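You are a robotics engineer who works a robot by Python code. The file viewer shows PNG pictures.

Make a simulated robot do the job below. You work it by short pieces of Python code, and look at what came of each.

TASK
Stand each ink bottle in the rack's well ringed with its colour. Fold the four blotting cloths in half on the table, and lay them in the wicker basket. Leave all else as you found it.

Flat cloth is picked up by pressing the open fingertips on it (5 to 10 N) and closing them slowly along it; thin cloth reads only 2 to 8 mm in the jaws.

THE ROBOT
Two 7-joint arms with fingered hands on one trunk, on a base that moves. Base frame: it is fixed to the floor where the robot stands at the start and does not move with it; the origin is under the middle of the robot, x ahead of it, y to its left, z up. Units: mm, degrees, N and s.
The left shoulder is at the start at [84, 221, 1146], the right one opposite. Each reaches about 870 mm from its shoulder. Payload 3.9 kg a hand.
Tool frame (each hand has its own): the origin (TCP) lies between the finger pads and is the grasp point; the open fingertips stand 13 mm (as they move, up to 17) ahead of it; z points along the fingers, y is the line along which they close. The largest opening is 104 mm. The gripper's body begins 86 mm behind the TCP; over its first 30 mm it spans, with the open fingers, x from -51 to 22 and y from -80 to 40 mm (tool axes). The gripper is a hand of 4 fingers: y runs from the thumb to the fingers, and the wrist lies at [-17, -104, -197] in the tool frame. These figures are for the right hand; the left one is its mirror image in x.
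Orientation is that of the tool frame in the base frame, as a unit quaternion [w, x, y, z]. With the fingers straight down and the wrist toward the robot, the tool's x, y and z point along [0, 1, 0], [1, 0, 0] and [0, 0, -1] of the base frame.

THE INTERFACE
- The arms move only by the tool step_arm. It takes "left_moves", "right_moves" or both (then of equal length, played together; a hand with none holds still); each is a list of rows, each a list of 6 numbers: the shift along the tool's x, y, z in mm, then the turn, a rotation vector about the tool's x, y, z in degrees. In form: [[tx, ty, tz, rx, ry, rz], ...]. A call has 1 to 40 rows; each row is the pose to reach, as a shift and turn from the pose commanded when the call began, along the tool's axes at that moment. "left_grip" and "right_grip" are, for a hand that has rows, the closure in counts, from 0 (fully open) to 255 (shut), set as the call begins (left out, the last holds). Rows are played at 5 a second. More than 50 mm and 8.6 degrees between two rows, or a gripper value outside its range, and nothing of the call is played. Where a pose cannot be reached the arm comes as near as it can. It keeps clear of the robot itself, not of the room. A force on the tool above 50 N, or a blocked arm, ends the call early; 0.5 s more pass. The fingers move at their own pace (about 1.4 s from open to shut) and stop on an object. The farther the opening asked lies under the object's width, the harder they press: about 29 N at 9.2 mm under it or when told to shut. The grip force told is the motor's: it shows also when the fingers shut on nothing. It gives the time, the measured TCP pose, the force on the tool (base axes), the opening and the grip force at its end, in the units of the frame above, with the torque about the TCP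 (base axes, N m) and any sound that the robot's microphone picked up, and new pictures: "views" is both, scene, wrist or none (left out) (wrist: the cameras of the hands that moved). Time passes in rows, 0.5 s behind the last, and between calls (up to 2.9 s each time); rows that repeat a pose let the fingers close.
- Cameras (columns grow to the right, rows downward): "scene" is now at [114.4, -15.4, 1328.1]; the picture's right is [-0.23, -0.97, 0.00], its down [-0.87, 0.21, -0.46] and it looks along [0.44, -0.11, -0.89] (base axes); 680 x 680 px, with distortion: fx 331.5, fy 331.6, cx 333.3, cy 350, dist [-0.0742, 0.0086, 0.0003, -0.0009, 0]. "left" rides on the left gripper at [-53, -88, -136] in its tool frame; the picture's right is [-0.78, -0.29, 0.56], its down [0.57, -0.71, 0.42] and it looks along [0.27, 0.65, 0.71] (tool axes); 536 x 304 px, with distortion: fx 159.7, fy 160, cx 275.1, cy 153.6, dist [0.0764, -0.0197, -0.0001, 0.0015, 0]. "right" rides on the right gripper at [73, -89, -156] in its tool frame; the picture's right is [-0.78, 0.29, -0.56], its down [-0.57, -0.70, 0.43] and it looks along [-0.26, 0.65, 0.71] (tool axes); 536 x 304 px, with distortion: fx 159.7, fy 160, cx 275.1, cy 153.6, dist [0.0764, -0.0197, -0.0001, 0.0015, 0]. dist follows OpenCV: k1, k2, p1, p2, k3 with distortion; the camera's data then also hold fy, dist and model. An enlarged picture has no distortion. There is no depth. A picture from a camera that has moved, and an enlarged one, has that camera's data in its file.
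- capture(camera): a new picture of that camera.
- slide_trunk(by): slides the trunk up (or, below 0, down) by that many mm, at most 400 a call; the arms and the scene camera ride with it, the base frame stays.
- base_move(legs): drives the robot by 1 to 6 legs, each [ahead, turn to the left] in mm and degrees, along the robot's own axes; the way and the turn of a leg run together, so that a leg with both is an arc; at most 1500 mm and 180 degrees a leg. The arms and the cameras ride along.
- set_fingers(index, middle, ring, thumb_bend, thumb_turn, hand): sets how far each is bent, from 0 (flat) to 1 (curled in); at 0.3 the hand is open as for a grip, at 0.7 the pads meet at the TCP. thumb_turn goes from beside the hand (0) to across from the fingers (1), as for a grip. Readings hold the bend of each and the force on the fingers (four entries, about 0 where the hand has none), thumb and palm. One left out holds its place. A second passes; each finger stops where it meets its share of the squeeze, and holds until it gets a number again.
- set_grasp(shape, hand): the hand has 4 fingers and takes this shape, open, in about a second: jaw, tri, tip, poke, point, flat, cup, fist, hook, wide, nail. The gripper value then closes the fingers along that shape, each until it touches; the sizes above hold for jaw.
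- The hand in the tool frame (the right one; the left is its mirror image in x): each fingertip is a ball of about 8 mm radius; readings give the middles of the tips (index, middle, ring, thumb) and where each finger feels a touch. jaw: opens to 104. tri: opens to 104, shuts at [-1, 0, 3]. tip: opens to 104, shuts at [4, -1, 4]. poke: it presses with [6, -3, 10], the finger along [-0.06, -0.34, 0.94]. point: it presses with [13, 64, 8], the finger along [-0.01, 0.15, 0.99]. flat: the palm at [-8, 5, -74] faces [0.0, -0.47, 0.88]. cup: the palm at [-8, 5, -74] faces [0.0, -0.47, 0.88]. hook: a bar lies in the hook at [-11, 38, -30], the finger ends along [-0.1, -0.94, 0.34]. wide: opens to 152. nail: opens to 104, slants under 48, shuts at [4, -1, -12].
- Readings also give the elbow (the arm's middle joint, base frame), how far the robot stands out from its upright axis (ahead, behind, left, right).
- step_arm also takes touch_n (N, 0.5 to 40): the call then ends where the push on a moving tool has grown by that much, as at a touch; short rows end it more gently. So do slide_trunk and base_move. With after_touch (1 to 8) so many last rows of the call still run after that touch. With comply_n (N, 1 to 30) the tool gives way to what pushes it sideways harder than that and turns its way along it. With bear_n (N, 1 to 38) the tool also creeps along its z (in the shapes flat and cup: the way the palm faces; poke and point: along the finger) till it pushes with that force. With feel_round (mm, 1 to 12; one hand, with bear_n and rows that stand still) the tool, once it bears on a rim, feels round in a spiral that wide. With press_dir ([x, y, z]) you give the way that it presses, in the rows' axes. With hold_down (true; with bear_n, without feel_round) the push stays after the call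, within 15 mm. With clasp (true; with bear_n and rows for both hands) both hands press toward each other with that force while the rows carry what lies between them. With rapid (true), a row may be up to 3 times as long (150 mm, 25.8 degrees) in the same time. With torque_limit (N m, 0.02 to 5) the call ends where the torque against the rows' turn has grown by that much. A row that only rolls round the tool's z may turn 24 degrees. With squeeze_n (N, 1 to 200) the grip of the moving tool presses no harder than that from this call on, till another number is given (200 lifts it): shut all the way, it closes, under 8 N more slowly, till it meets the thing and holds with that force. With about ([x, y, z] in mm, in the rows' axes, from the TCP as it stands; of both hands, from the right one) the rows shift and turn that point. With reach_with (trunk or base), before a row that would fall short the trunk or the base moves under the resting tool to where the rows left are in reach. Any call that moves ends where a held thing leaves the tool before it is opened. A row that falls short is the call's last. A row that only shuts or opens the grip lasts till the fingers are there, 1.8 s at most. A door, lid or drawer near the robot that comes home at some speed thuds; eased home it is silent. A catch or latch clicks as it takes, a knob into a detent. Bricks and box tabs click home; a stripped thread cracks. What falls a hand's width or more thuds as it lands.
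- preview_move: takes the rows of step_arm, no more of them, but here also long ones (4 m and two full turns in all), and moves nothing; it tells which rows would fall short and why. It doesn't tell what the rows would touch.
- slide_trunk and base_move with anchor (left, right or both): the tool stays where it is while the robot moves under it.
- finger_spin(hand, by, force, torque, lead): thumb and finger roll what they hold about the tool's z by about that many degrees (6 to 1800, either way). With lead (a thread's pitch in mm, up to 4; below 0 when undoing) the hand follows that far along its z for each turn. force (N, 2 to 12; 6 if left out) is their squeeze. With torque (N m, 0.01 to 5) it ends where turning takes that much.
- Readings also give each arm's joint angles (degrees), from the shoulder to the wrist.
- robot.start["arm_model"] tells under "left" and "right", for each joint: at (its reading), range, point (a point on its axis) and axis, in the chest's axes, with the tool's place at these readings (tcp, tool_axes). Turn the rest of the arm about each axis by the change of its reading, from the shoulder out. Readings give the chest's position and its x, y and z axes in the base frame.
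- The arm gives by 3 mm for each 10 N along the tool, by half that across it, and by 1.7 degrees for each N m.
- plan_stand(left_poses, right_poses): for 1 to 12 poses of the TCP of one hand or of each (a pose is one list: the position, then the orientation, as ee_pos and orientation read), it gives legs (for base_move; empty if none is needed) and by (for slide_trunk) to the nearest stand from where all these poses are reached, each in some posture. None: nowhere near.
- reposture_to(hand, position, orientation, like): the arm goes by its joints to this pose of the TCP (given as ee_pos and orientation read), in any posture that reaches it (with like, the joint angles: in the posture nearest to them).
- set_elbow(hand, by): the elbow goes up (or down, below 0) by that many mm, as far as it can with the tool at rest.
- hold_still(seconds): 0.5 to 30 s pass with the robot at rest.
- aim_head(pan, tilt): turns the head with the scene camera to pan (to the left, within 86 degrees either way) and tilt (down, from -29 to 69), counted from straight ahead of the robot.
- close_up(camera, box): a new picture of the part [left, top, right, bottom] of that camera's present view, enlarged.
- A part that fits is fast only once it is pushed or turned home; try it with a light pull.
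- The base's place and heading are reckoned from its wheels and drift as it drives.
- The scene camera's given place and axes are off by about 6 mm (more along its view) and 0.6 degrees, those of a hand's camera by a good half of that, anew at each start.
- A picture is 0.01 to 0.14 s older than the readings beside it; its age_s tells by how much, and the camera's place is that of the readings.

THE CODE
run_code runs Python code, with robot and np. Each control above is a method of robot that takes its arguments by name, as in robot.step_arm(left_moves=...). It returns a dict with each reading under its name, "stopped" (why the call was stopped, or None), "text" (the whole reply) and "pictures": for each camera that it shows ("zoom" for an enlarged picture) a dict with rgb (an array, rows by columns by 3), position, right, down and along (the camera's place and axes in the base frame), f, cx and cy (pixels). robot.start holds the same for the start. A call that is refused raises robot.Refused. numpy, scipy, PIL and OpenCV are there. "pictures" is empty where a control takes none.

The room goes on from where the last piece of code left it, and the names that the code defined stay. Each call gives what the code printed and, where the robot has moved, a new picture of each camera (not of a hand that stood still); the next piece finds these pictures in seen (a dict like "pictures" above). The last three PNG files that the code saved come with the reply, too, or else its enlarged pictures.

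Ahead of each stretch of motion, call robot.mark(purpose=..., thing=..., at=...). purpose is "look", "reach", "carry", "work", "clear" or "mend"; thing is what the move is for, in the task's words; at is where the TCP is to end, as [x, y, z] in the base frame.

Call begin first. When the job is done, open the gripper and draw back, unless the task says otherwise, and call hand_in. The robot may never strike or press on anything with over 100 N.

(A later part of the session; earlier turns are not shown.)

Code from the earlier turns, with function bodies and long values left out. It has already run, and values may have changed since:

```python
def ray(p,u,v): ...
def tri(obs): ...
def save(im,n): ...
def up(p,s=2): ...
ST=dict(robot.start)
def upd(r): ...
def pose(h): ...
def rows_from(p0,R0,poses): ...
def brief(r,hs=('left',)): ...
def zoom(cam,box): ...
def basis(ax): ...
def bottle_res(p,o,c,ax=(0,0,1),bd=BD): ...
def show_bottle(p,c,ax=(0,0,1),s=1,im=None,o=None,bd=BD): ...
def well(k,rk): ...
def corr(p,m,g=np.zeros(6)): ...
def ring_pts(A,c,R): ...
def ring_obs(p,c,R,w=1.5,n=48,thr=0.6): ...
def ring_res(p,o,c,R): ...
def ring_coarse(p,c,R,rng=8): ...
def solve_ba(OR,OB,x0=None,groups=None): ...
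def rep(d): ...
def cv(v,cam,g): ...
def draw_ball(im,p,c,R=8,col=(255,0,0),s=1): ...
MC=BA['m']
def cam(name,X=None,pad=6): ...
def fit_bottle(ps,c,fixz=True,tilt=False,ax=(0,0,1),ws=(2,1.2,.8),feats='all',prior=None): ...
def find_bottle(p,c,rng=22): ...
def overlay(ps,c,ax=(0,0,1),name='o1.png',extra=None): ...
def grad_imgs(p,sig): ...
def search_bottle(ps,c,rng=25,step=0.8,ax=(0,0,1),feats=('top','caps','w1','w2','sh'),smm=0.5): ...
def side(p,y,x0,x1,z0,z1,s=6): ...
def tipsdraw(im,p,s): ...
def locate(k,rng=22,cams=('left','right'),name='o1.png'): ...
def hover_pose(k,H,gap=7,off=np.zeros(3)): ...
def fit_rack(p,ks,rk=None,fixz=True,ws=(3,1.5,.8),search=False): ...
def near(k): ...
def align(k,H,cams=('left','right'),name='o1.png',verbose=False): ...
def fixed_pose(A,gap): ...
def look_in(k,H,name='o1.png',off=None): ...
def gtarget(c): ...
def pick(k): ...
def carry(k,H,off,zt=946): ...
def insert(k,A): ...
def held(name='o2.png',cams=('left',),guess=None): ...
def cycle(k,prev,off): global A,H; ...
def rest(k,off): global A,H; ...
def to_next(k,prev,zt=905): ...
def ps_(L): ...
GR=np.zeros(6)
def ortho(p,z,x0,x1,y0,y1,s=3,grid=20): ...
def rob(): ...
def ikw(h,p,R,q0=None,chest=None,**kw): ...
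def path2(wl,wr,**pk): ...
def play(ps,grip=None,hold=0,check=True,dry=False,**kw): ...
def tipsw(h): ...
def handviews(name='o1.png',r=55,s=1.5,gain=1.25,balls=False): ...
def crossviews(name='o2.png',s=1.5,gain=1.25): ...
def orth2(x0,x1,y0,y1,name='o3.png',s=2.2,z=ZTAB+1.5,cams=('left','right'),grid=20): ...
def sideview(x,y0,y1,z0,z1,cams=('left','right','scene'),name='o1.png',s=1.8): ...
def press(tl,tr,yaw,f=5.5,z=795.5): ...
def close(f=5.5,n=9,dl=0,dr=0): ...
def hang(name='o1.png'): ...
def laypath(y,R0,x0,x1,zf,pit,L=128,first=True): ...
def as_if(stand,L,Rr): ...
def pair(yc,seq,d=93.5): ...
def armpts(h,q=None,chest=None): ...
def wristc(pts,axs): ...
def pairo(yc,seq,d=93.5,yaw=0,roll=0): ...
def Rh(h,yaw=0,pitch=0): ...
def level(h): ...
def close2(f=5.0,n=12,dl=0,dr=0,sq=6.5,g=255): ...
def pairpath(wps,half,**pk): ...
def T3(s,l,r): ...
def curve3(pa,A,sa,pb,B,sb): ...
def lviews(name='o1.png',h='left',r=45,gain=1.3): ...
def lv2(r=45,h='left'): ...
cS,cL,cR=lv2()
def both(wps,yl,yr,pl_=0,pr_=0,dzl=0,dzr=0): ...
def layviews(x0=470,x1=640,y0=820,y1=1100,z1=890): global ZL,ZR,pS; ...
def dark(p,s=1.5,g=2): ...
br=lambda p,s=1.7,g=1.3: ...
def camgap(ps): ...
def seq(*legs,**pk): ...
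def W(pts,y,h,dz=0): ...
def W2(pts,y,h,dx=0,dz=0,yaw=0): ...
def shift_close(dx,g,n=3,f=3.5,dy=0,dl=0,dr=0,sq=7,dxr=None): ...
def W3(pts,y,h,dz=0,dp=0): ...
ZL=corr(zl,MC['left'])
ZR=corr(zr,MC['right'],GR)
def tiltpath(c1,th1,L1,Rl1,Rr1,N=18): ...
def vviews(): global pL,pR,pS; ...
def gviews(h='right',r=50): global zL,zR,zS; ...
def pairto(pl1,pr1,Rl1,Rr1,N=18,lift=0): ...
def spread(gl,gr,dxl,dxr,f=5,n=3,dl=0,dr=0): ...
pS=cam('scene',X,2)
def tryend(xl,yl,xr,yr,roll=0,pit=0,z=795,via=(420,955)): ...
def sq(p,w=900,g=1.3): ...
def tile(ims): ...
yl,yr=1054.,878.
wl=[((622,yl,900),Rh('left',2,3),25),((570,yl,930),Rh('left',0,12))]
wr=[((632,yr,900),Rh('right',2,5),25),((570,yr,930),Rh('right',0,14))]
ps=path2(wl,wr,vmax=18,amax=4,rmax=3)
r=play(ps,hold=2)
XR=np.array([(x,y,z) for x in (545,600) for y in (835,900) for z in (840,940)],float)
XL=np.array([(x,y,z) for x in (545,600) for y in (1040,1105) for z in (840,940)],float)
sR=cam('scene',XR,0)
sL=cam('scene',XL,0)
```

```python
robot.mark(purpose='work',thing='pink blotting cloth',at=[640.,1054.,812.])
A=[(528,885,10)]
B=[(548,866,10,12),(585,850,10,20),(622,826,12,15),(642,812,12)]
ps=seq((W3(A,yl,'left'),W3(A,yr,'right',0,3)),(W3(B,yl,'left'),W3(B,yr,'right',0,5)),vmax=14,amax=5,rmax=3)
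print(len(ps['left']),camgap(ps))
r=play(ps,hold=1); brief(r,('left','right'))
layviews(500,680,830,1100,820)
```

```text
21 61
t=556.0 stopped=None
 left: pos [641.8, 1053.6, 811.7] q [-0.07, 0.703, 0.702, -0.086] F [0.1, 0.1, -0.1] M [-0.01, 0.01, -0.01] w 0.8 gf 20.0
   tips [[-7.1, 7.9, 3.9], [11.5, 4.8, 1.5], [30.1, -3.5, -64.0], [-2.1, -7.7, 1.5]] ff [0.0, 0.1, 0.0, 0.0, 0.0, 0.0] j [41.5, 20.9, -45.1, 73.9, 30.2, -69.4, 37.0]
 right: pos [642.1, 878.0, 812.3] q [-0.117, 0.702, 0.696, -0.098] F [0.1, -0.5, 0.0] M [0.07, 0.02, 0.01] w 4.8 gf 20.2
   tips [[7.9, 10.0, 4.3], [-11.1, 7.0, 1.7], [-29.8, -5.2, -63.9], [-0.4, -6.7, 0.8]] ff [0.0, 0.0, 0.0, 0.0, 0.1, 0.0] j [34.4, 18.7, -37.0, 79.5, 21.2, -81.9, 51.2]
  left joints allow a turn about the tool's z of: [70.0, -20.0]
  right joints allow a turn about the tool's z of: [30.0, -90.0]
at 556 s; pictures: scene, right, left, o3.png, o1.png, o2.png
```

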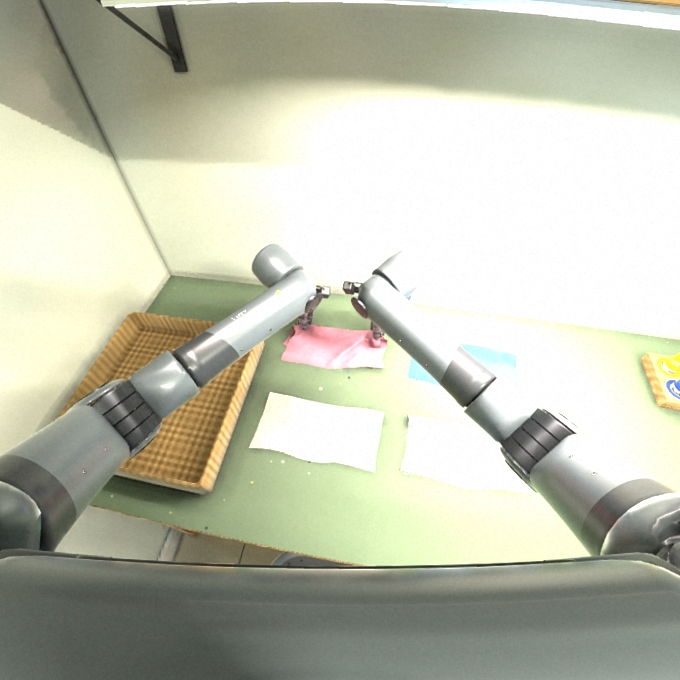

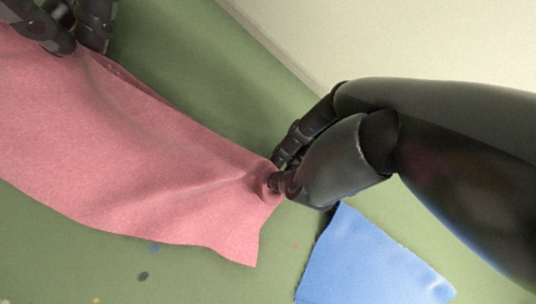

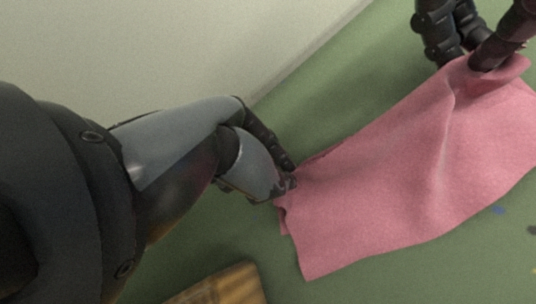

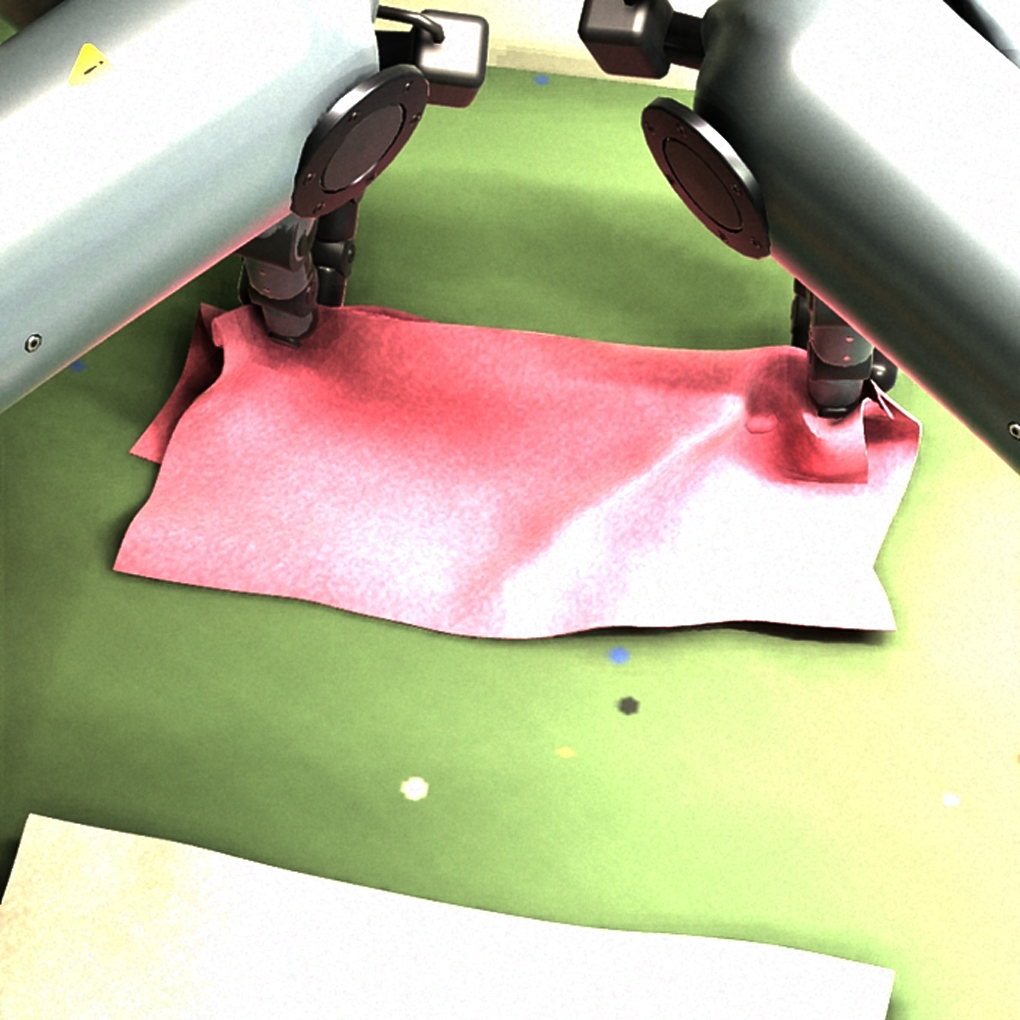

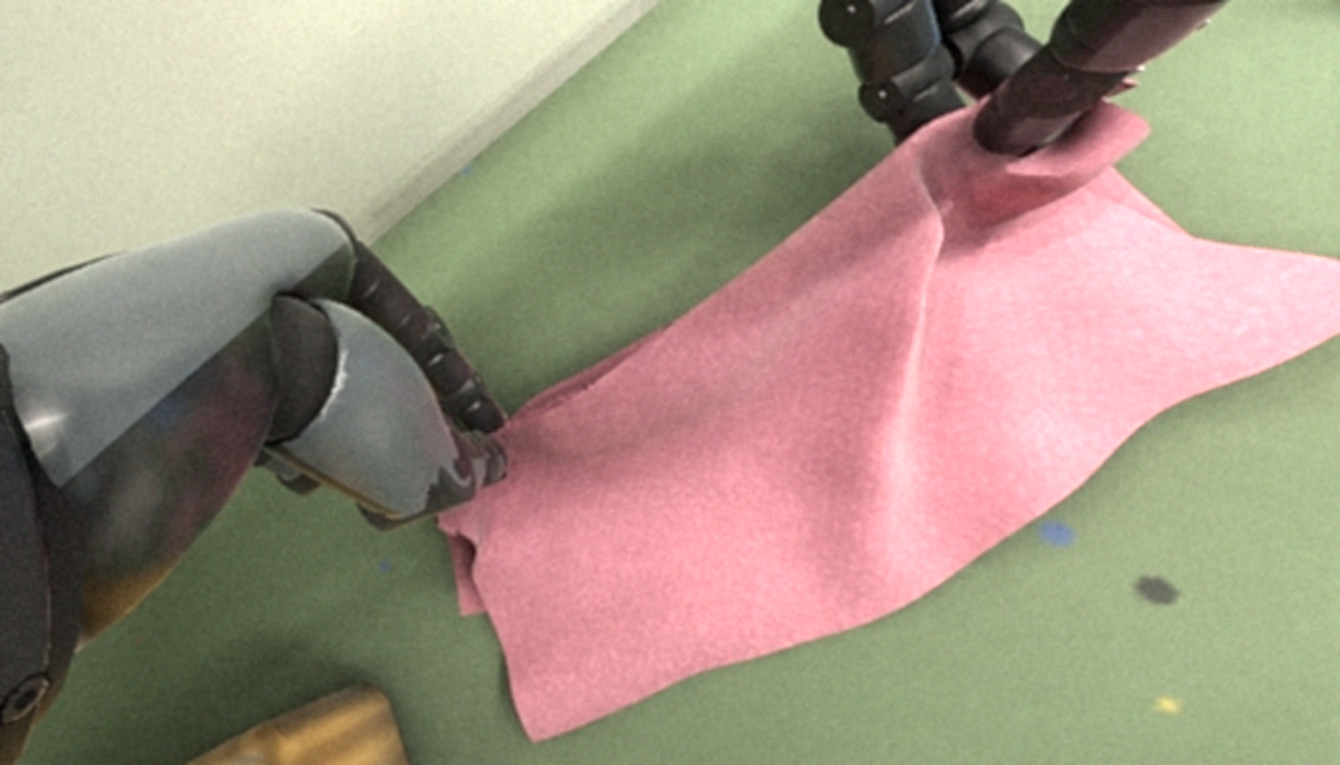

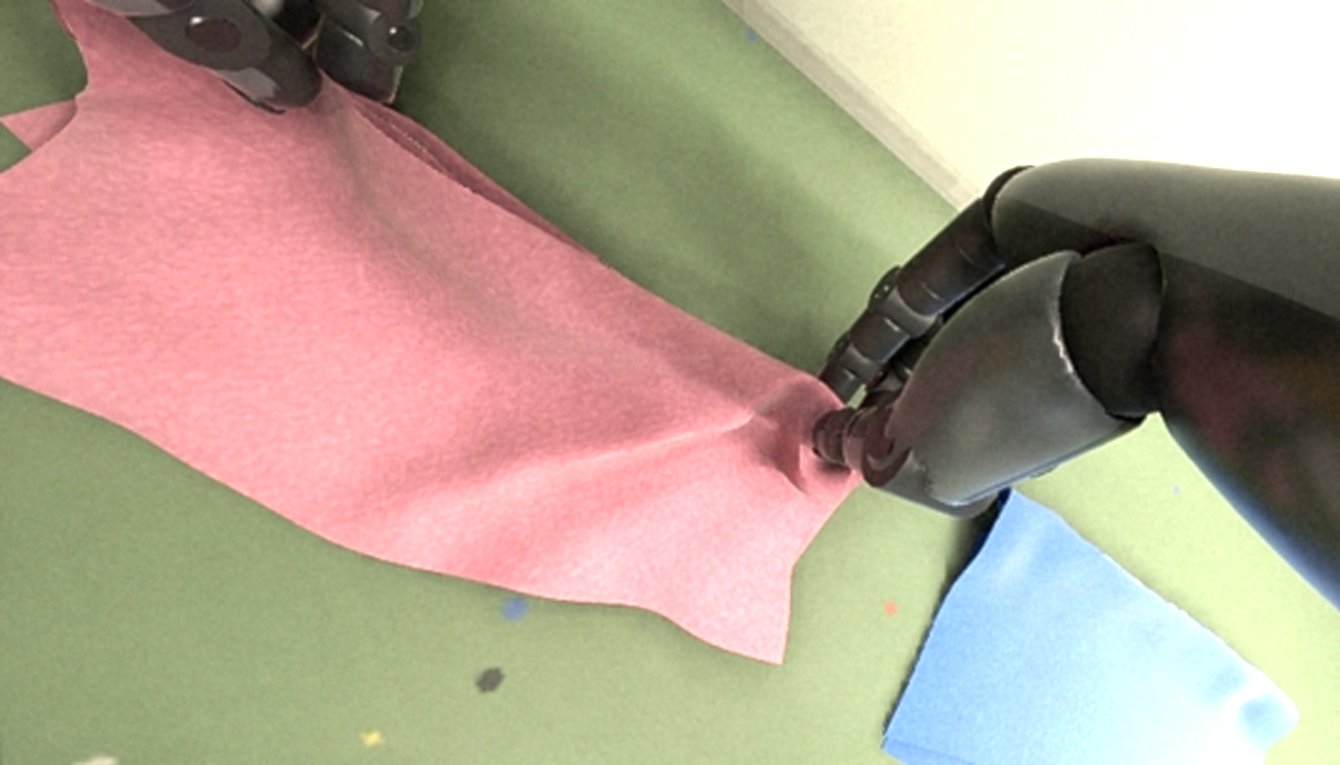

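```python
robot.mark(purpose='mend',thing='pink blotting cloth',at=[652.,1054.,803.])
ps=path2([((650,yl,802),Rh('left',0,8))],[((650,yr,802),Rh('right',0,12))],vmax=8,amax=5,rmax=3)
r=play(ps)
pl,Rl=pose('left'); pr,Rr=pose('right')
ps={'left':[(pl+[4,0,0],Rl),(pl+[10,0,1],Rl),(pl+[12,0,2],Rl)],'right':[(pr+[4,0,0],Rr),(pr+[10,0,1],Rr),(pr+[12,0,2],Rr)]}
r=play(ps,grip=170,hold=1); brief(r,('left','right'))
def endviews(x0=560,x1=700,z1=830,yl_=(1030,1110),yr_=(825,905)):
    global sL,sR,cL,cR
    XR=np.array([(x,y,z) for x in (x0,x1) for y in yr_ for z in (780,z1)],float)
    XL=np.array([(x,y,z) for x in (x0,x1) for y in yl_ for z in (780,z1)],float)
    sR=cam('scene',XR,0); sL=cam('scene',XL,0)
    f=lambda p:np.clip(255*(up(p,1.25)/255.)**1.6*1.1,0,255).astype(np.uint8)
    save(np.hstack([f(sL),f(sR)]),'o3.png')
    crossviews('o2.png',gain=1.15)
endviews(); orth2(500,740,800,1120,'o1.png',s=2.6)
```

```text
t=558.4 stopped=None
 left: pos [662.3, 1054.0, 804.3] q [-0.041, 0.706, 0.705, -0.057] F [-0.3, 0.1, 0.4] M [0.0, 0.0, 0.0] w 34.7 gf 0.0
   tips [[-8.9, 24.5, 3.7], [10.7, 24.9, 2.1], [30.0, -6.5, -54.2], [-0.3, -25.5, 3.0]] ff [0.0, 0.0, 0.0, 0.0, 0.0, 0.0] j [41.8, 19.8, -45.9, 70.2, 27.2, -63.1, 37.5]
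 right: pos [661.8, 877.8, 804.1] q [-0.087, 0.702, 0.703, -0.067] F [0.2, -0.6, -0.2] M [0.08, 0.01, 0.03] w 35.4 gf 0.0
   tips [[8.6, 25.0, 4.0], [-11.4, 25.6, 3.9], [-29.8, -6.7, -54.5], [0.3, -26.0, 3.8]] ff [0.1, 0.0, 0.1, 0.0, 0.0, 0.0] j [34.4, 18.8, -38.2, 77.0, 17.8, -75.7, 51.7]
  left joints allow a turn about the tool's z of: [60.0, -20.0]
  right joints allow a turn about the tool's z of: [30.0, -90.0]
at 558 s; pictures: scene, right, left, o3.png, o2.png, o1.png
```

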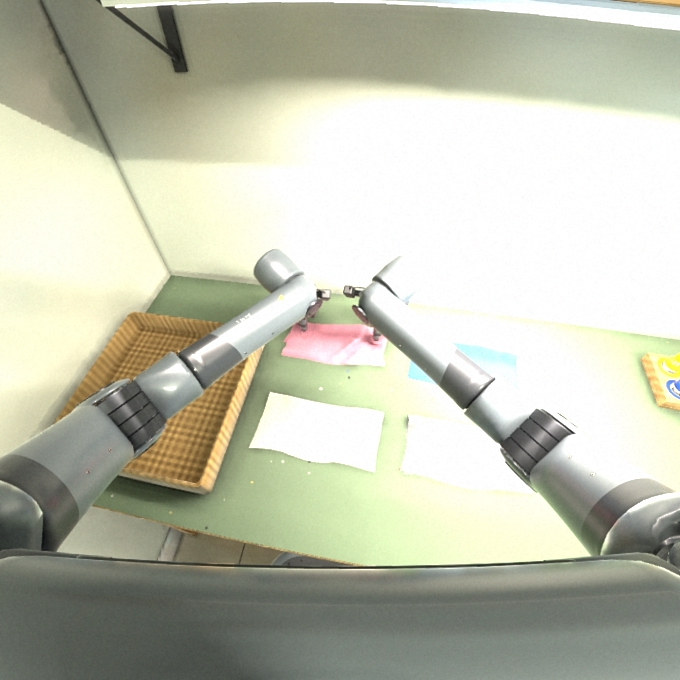

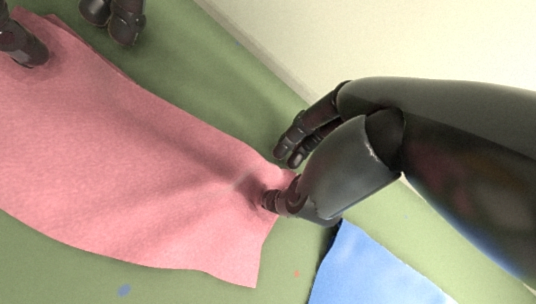

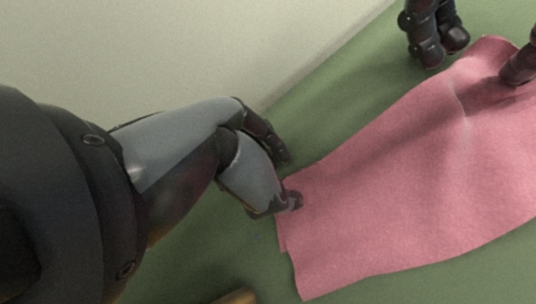

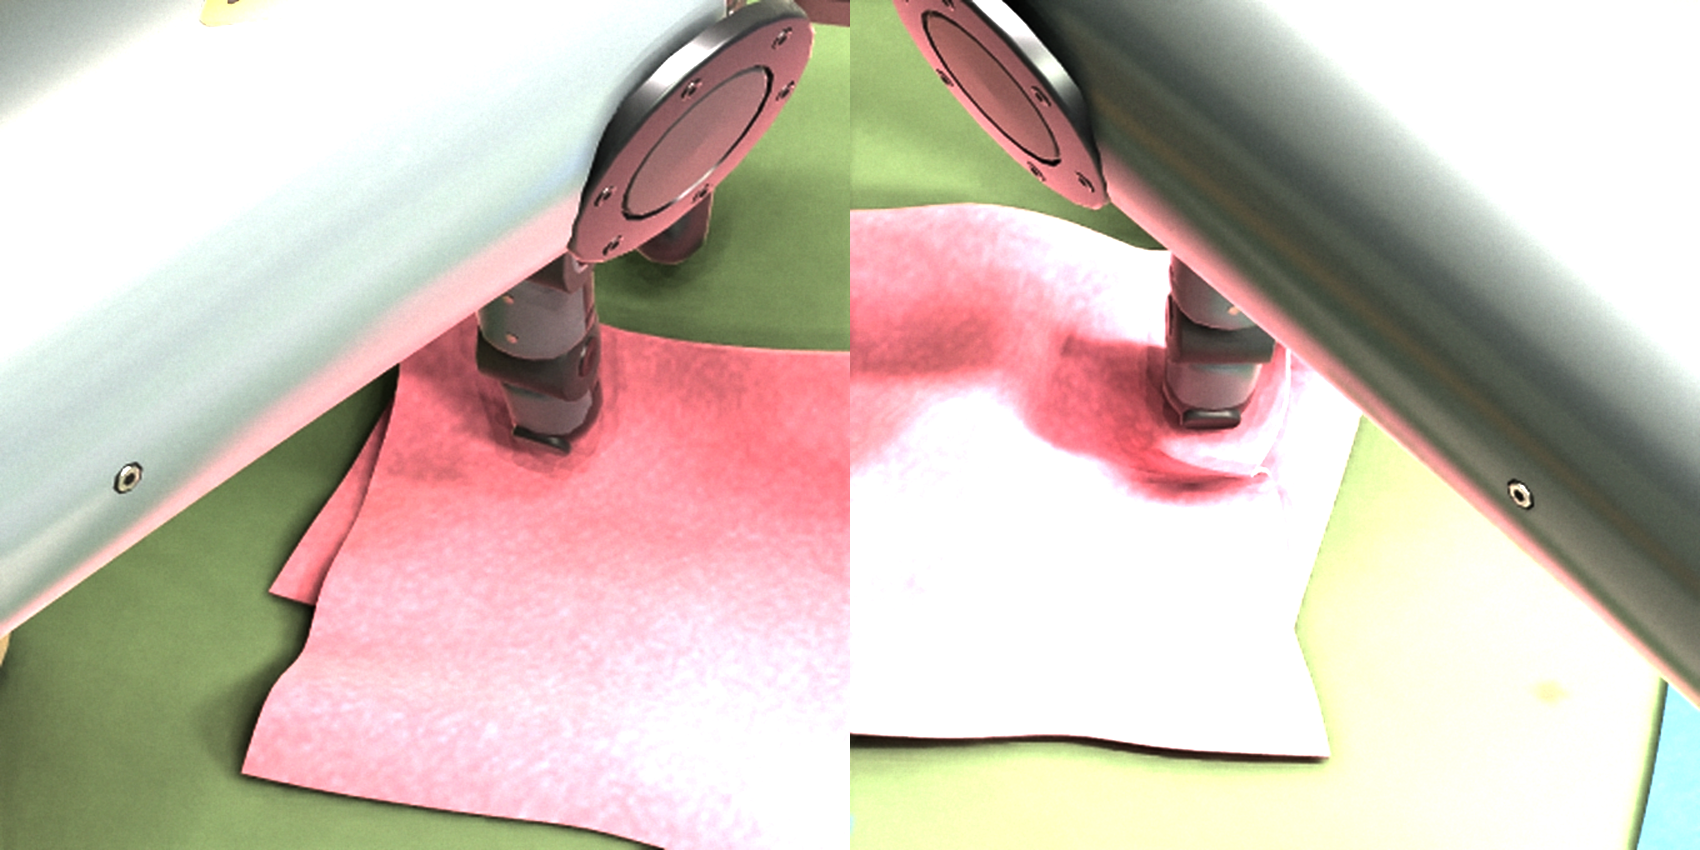

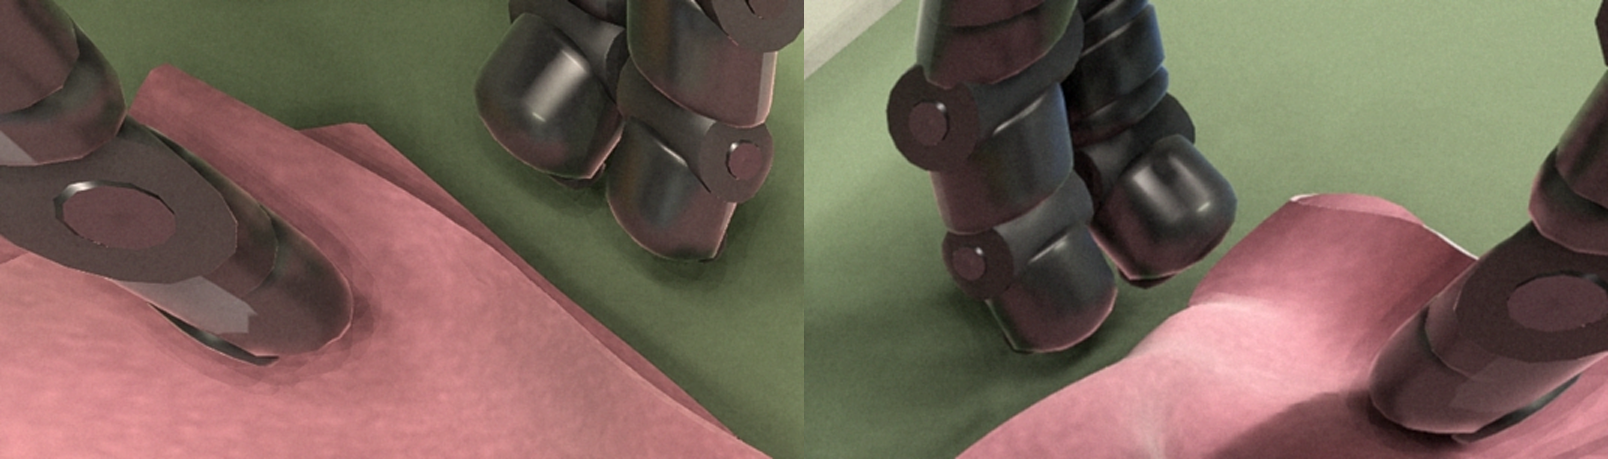

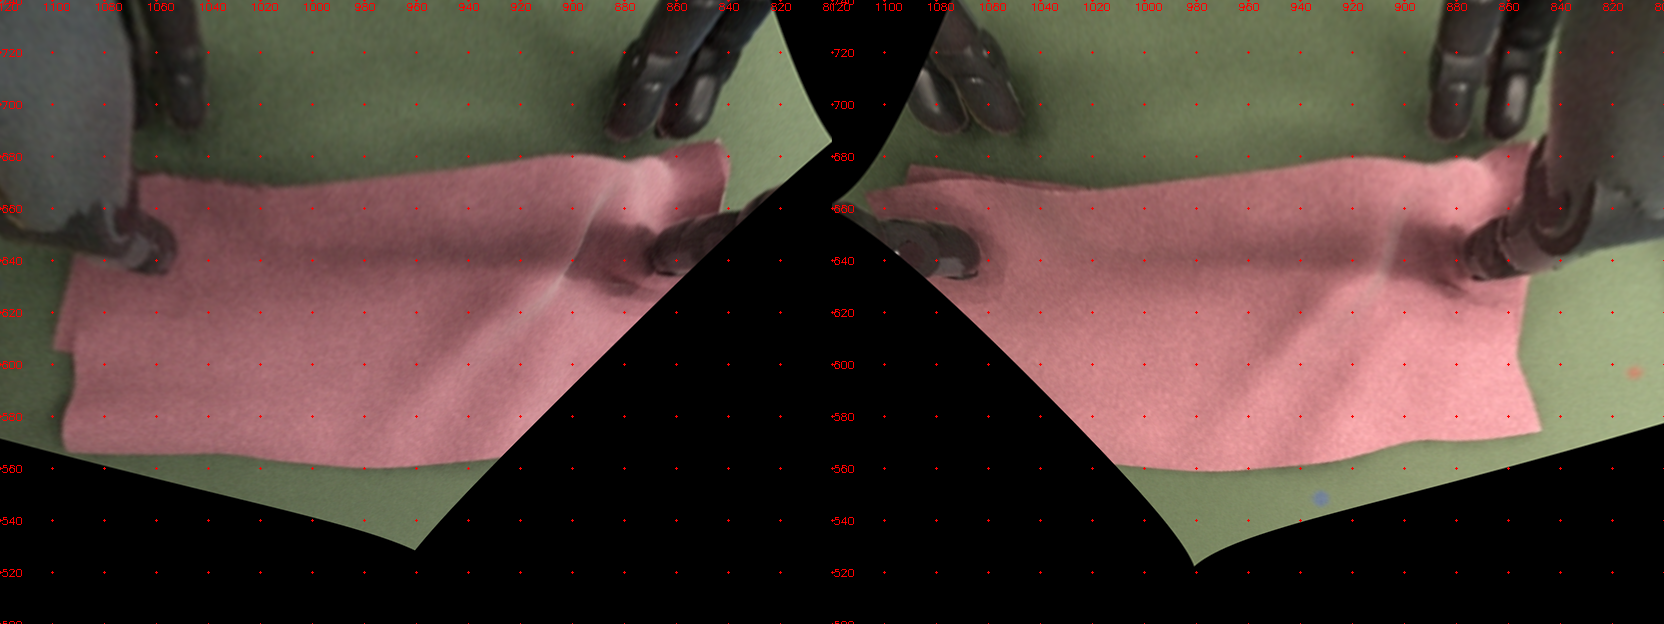

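```python
a=corr(zoom('left',[440,10,535,110]),MC['left']); c=corr(zoom('right',[225,130,330,240]),MC['right'],GR)
save(tile([sq(a,800,1.2),sq(c,800,1.15)]),'o1.png')
XR=np.array([(x,y,z) for x in (570,680) for y in (835,885) for z in (780,810)],float)
sR=cam('scene',XR,0); im=up(sR,1.4).astype(float); g=im[...,1]
save(np.hstack([np.clip((g-150)*2.4,0,255).astype(np.uint8)[...,None].repeat(3,2),im.astype(np.uint8)]),'o3.png')
b=corr(zoom('right',[10,0,150,100]),MC['right'],GR); d=corr(zoom('left',[255,150,345,270]),MC['left'])
save(tile([sq(b,900,1.3),sq(d,500,1.4)]),'o2.png')
```

```text
at 558 s; pictures: o1.png, o3.png, o2.png
```

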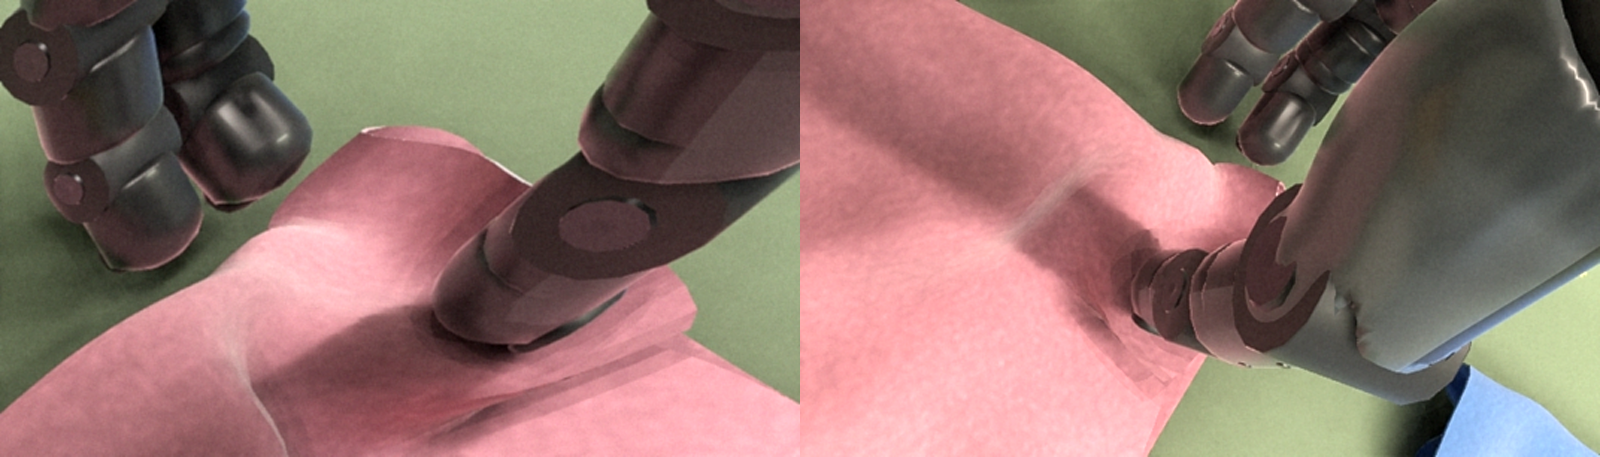

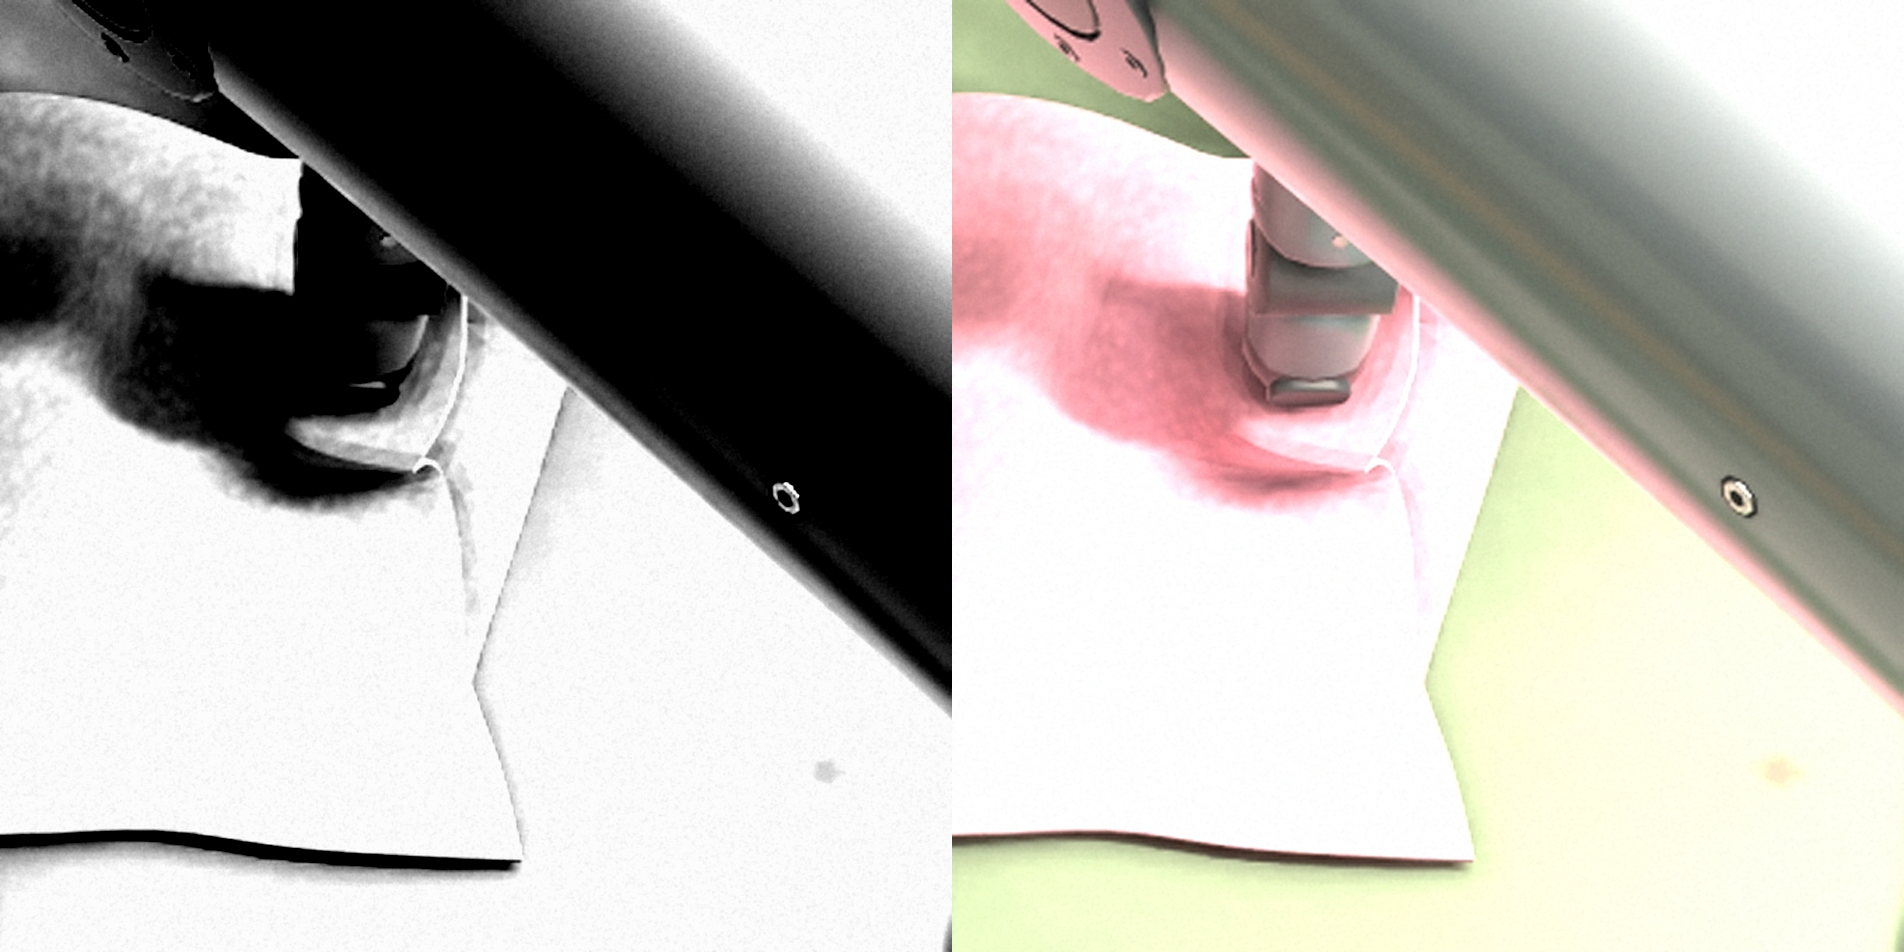

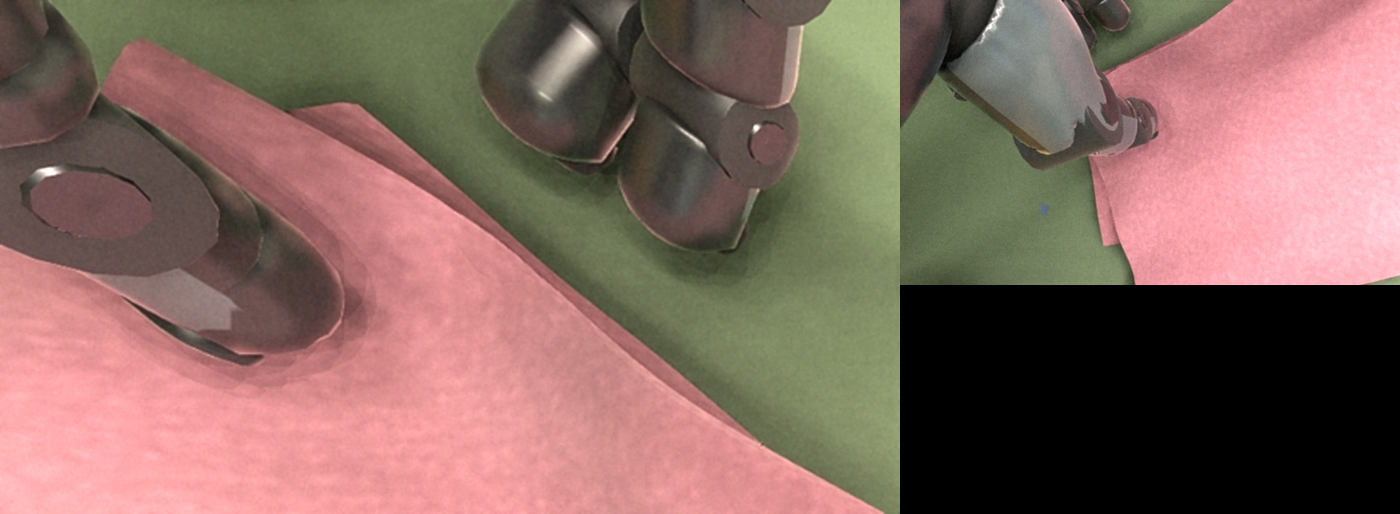

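```python
robot.mark(purpose='reach',thing='pink blotting cloth',at=[645.,1060.,801.])
RL=Rh('left',0,13); RR=Rh('right',0,13)
ps=path2([((663,1061,801.3),RL)],[((662,878,802.5),RR)],vmax=8,amax=6,rmax=4)
r=play(ps); print(tipsw('left').round(1),tipsw('right').round(1))
pl,Rl=pose('left'); pr,Rr=pose('right'); n=4
r=upd(robot.step_arm(left_moves=rows_from(pl,Rl,[(pl+np.array([-9,0,0])*min(1,(i+1)/3),Rl) for i in range(n)]),right_moves=rows_from(pr,Rr,[(pr+np.array([-7,0,0])*min(1,(i+1)/3),Rr) for i in range(n)]),left_grip=212,right_grip=212,squeeze_n=7))
print(ST['stopped'],tipsw('left').round(1),tipsw('right').round(1))
b=corr(zoom('right',[10,0,150,100]),MC['right'],GR); a=corr(zoom('left',[410,10,535,110]),MC['left'])
save(tile([sq(b,900,1.3),sq(a,800,1.2)]),'o2.png')
```

```text
[[ 685.5 1052.1  791.9]
 [ 686.1 1071.7  793. ]
 [ 637.  1060.6  804.2]] [[686.  885.9 792.9]
 [686.5 865.9 792.3]
 [636.3 877.8 804.4]]
None [[ 666.3 1052.2  795. ]
 [ 669.5 1072.5  794. ]
 [ 641.  1060.2  802.4]] [[668.2 885.  795. ]
 [666.7 867.3 796.3]
 [643.8 878.1 803.6]]
at 561 s; pictures: scene, right, left, o2.png
```

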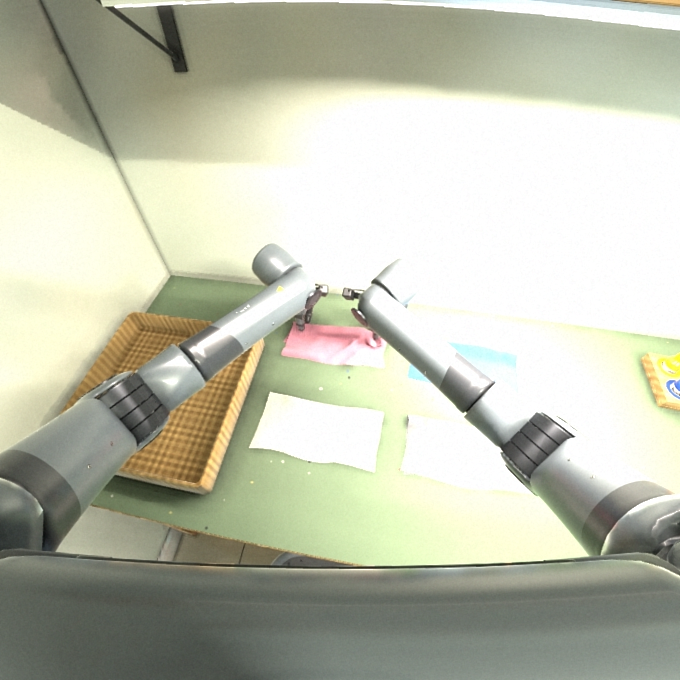

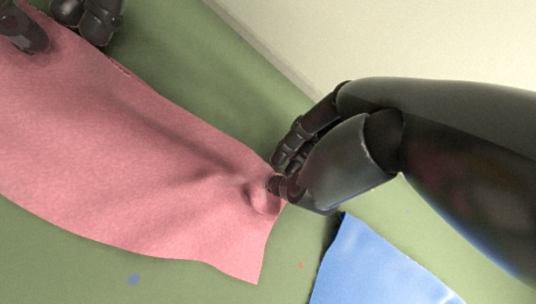

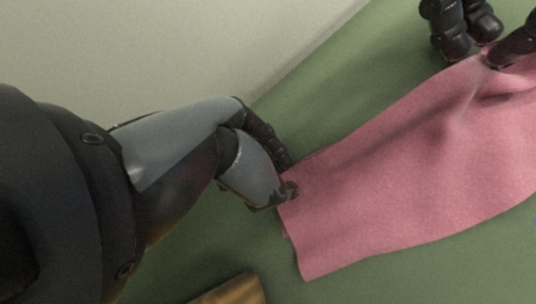

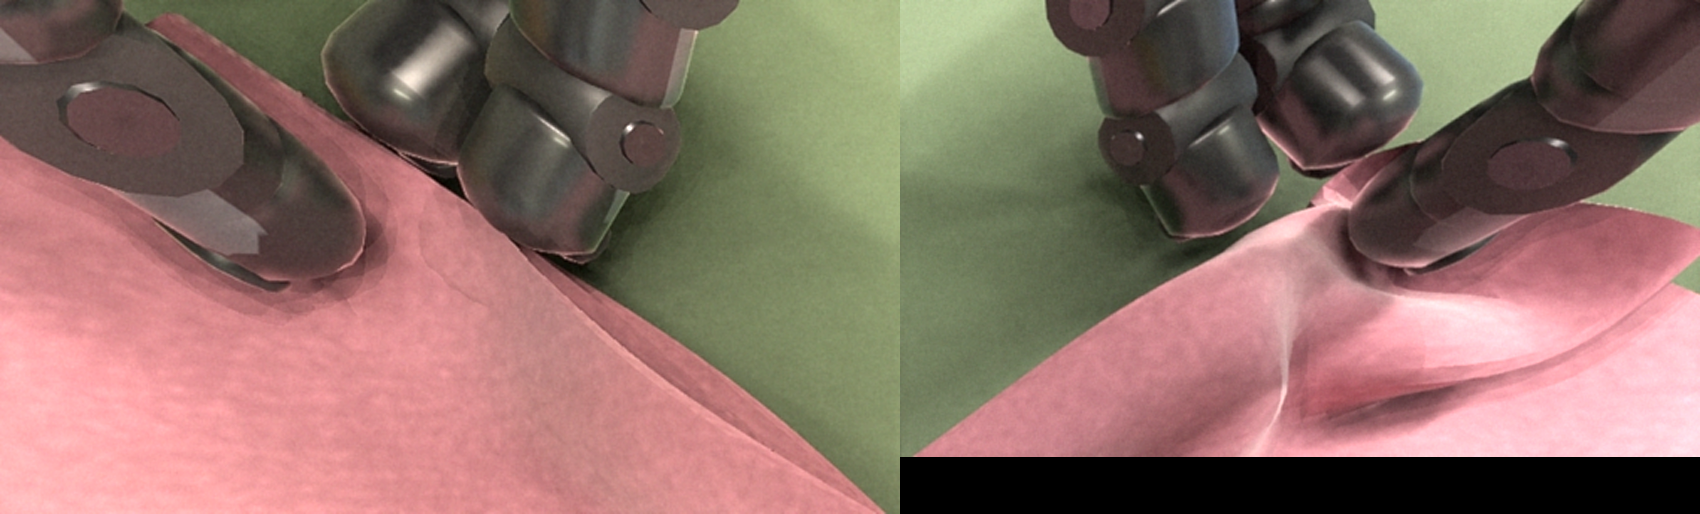

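```python
robot.mark(purpose='mend',thing='pink blotting cloth',at=[652.,1060.,812.])
pl,Rl=pose('left'); pr,Rr=pose('right')
ps=path2([(pl+[2,0,10],Rl,4),((652,1060,815),Rh('left',0,0.3))],[(pr+[2,0,12],Rr,4),((646,880,820),Rh('right',0,0.3))],vmax=9,amax=6,rmax=4)
r=play(ps,grip=160); brief(r,('left','right'))
endviews(); orth2(500,740,800,1120,'o1.png',s=2.6)
```

```text
t=562.8 stopped=None
 left: pos [652.2, 1059.7, 815.2] q [0.004, 0.708, 0.706, -0.011] F [0.2, 0.2, 0.2] M [-0.01, 0.04, -0.01] w 38.7 gf 0.0
   tips [[-8.2, 27.1, 3.3], [11.2, 26.4, 4.6], [29.7, -6.1, -54.0], [-0.1, -27.9, 2.4]] ff [0.0, 0.0, 0.0, 0.1, 0.0, 0.1] j [35.8, 24.5, -46.5, 80.6, 19.6, -59.6, 42.7]
 right: pos [646.2, 880.1, 820.8] q [-0.014, 0.705, 0.709, 0.001] F [0.3, -0.7, 0.0] M [0.08, 0.04, 0.04] w 40.0 gf 0.0
   tips [[8.9, 27.7, 4.5], [-11.0, 27.0, 3.6], [-30.7, -6.8, -54.1], [0.1, -28.9, 3.1]] ff [0.0, 0.0, 0.0, 0.0, 0.0, 0.0] j [27.0, 21.5, -41.1, 89.0, 4.4, -73.1, 58.4]
  left joints allow a turn about the tool's z of: [80.0, -30.0]
  right joints allow a turn about the tool's z of: [30.0, -130.0]
at 563 s; pictures: scene, right, left, o3.png, o2.png, o1.png
```

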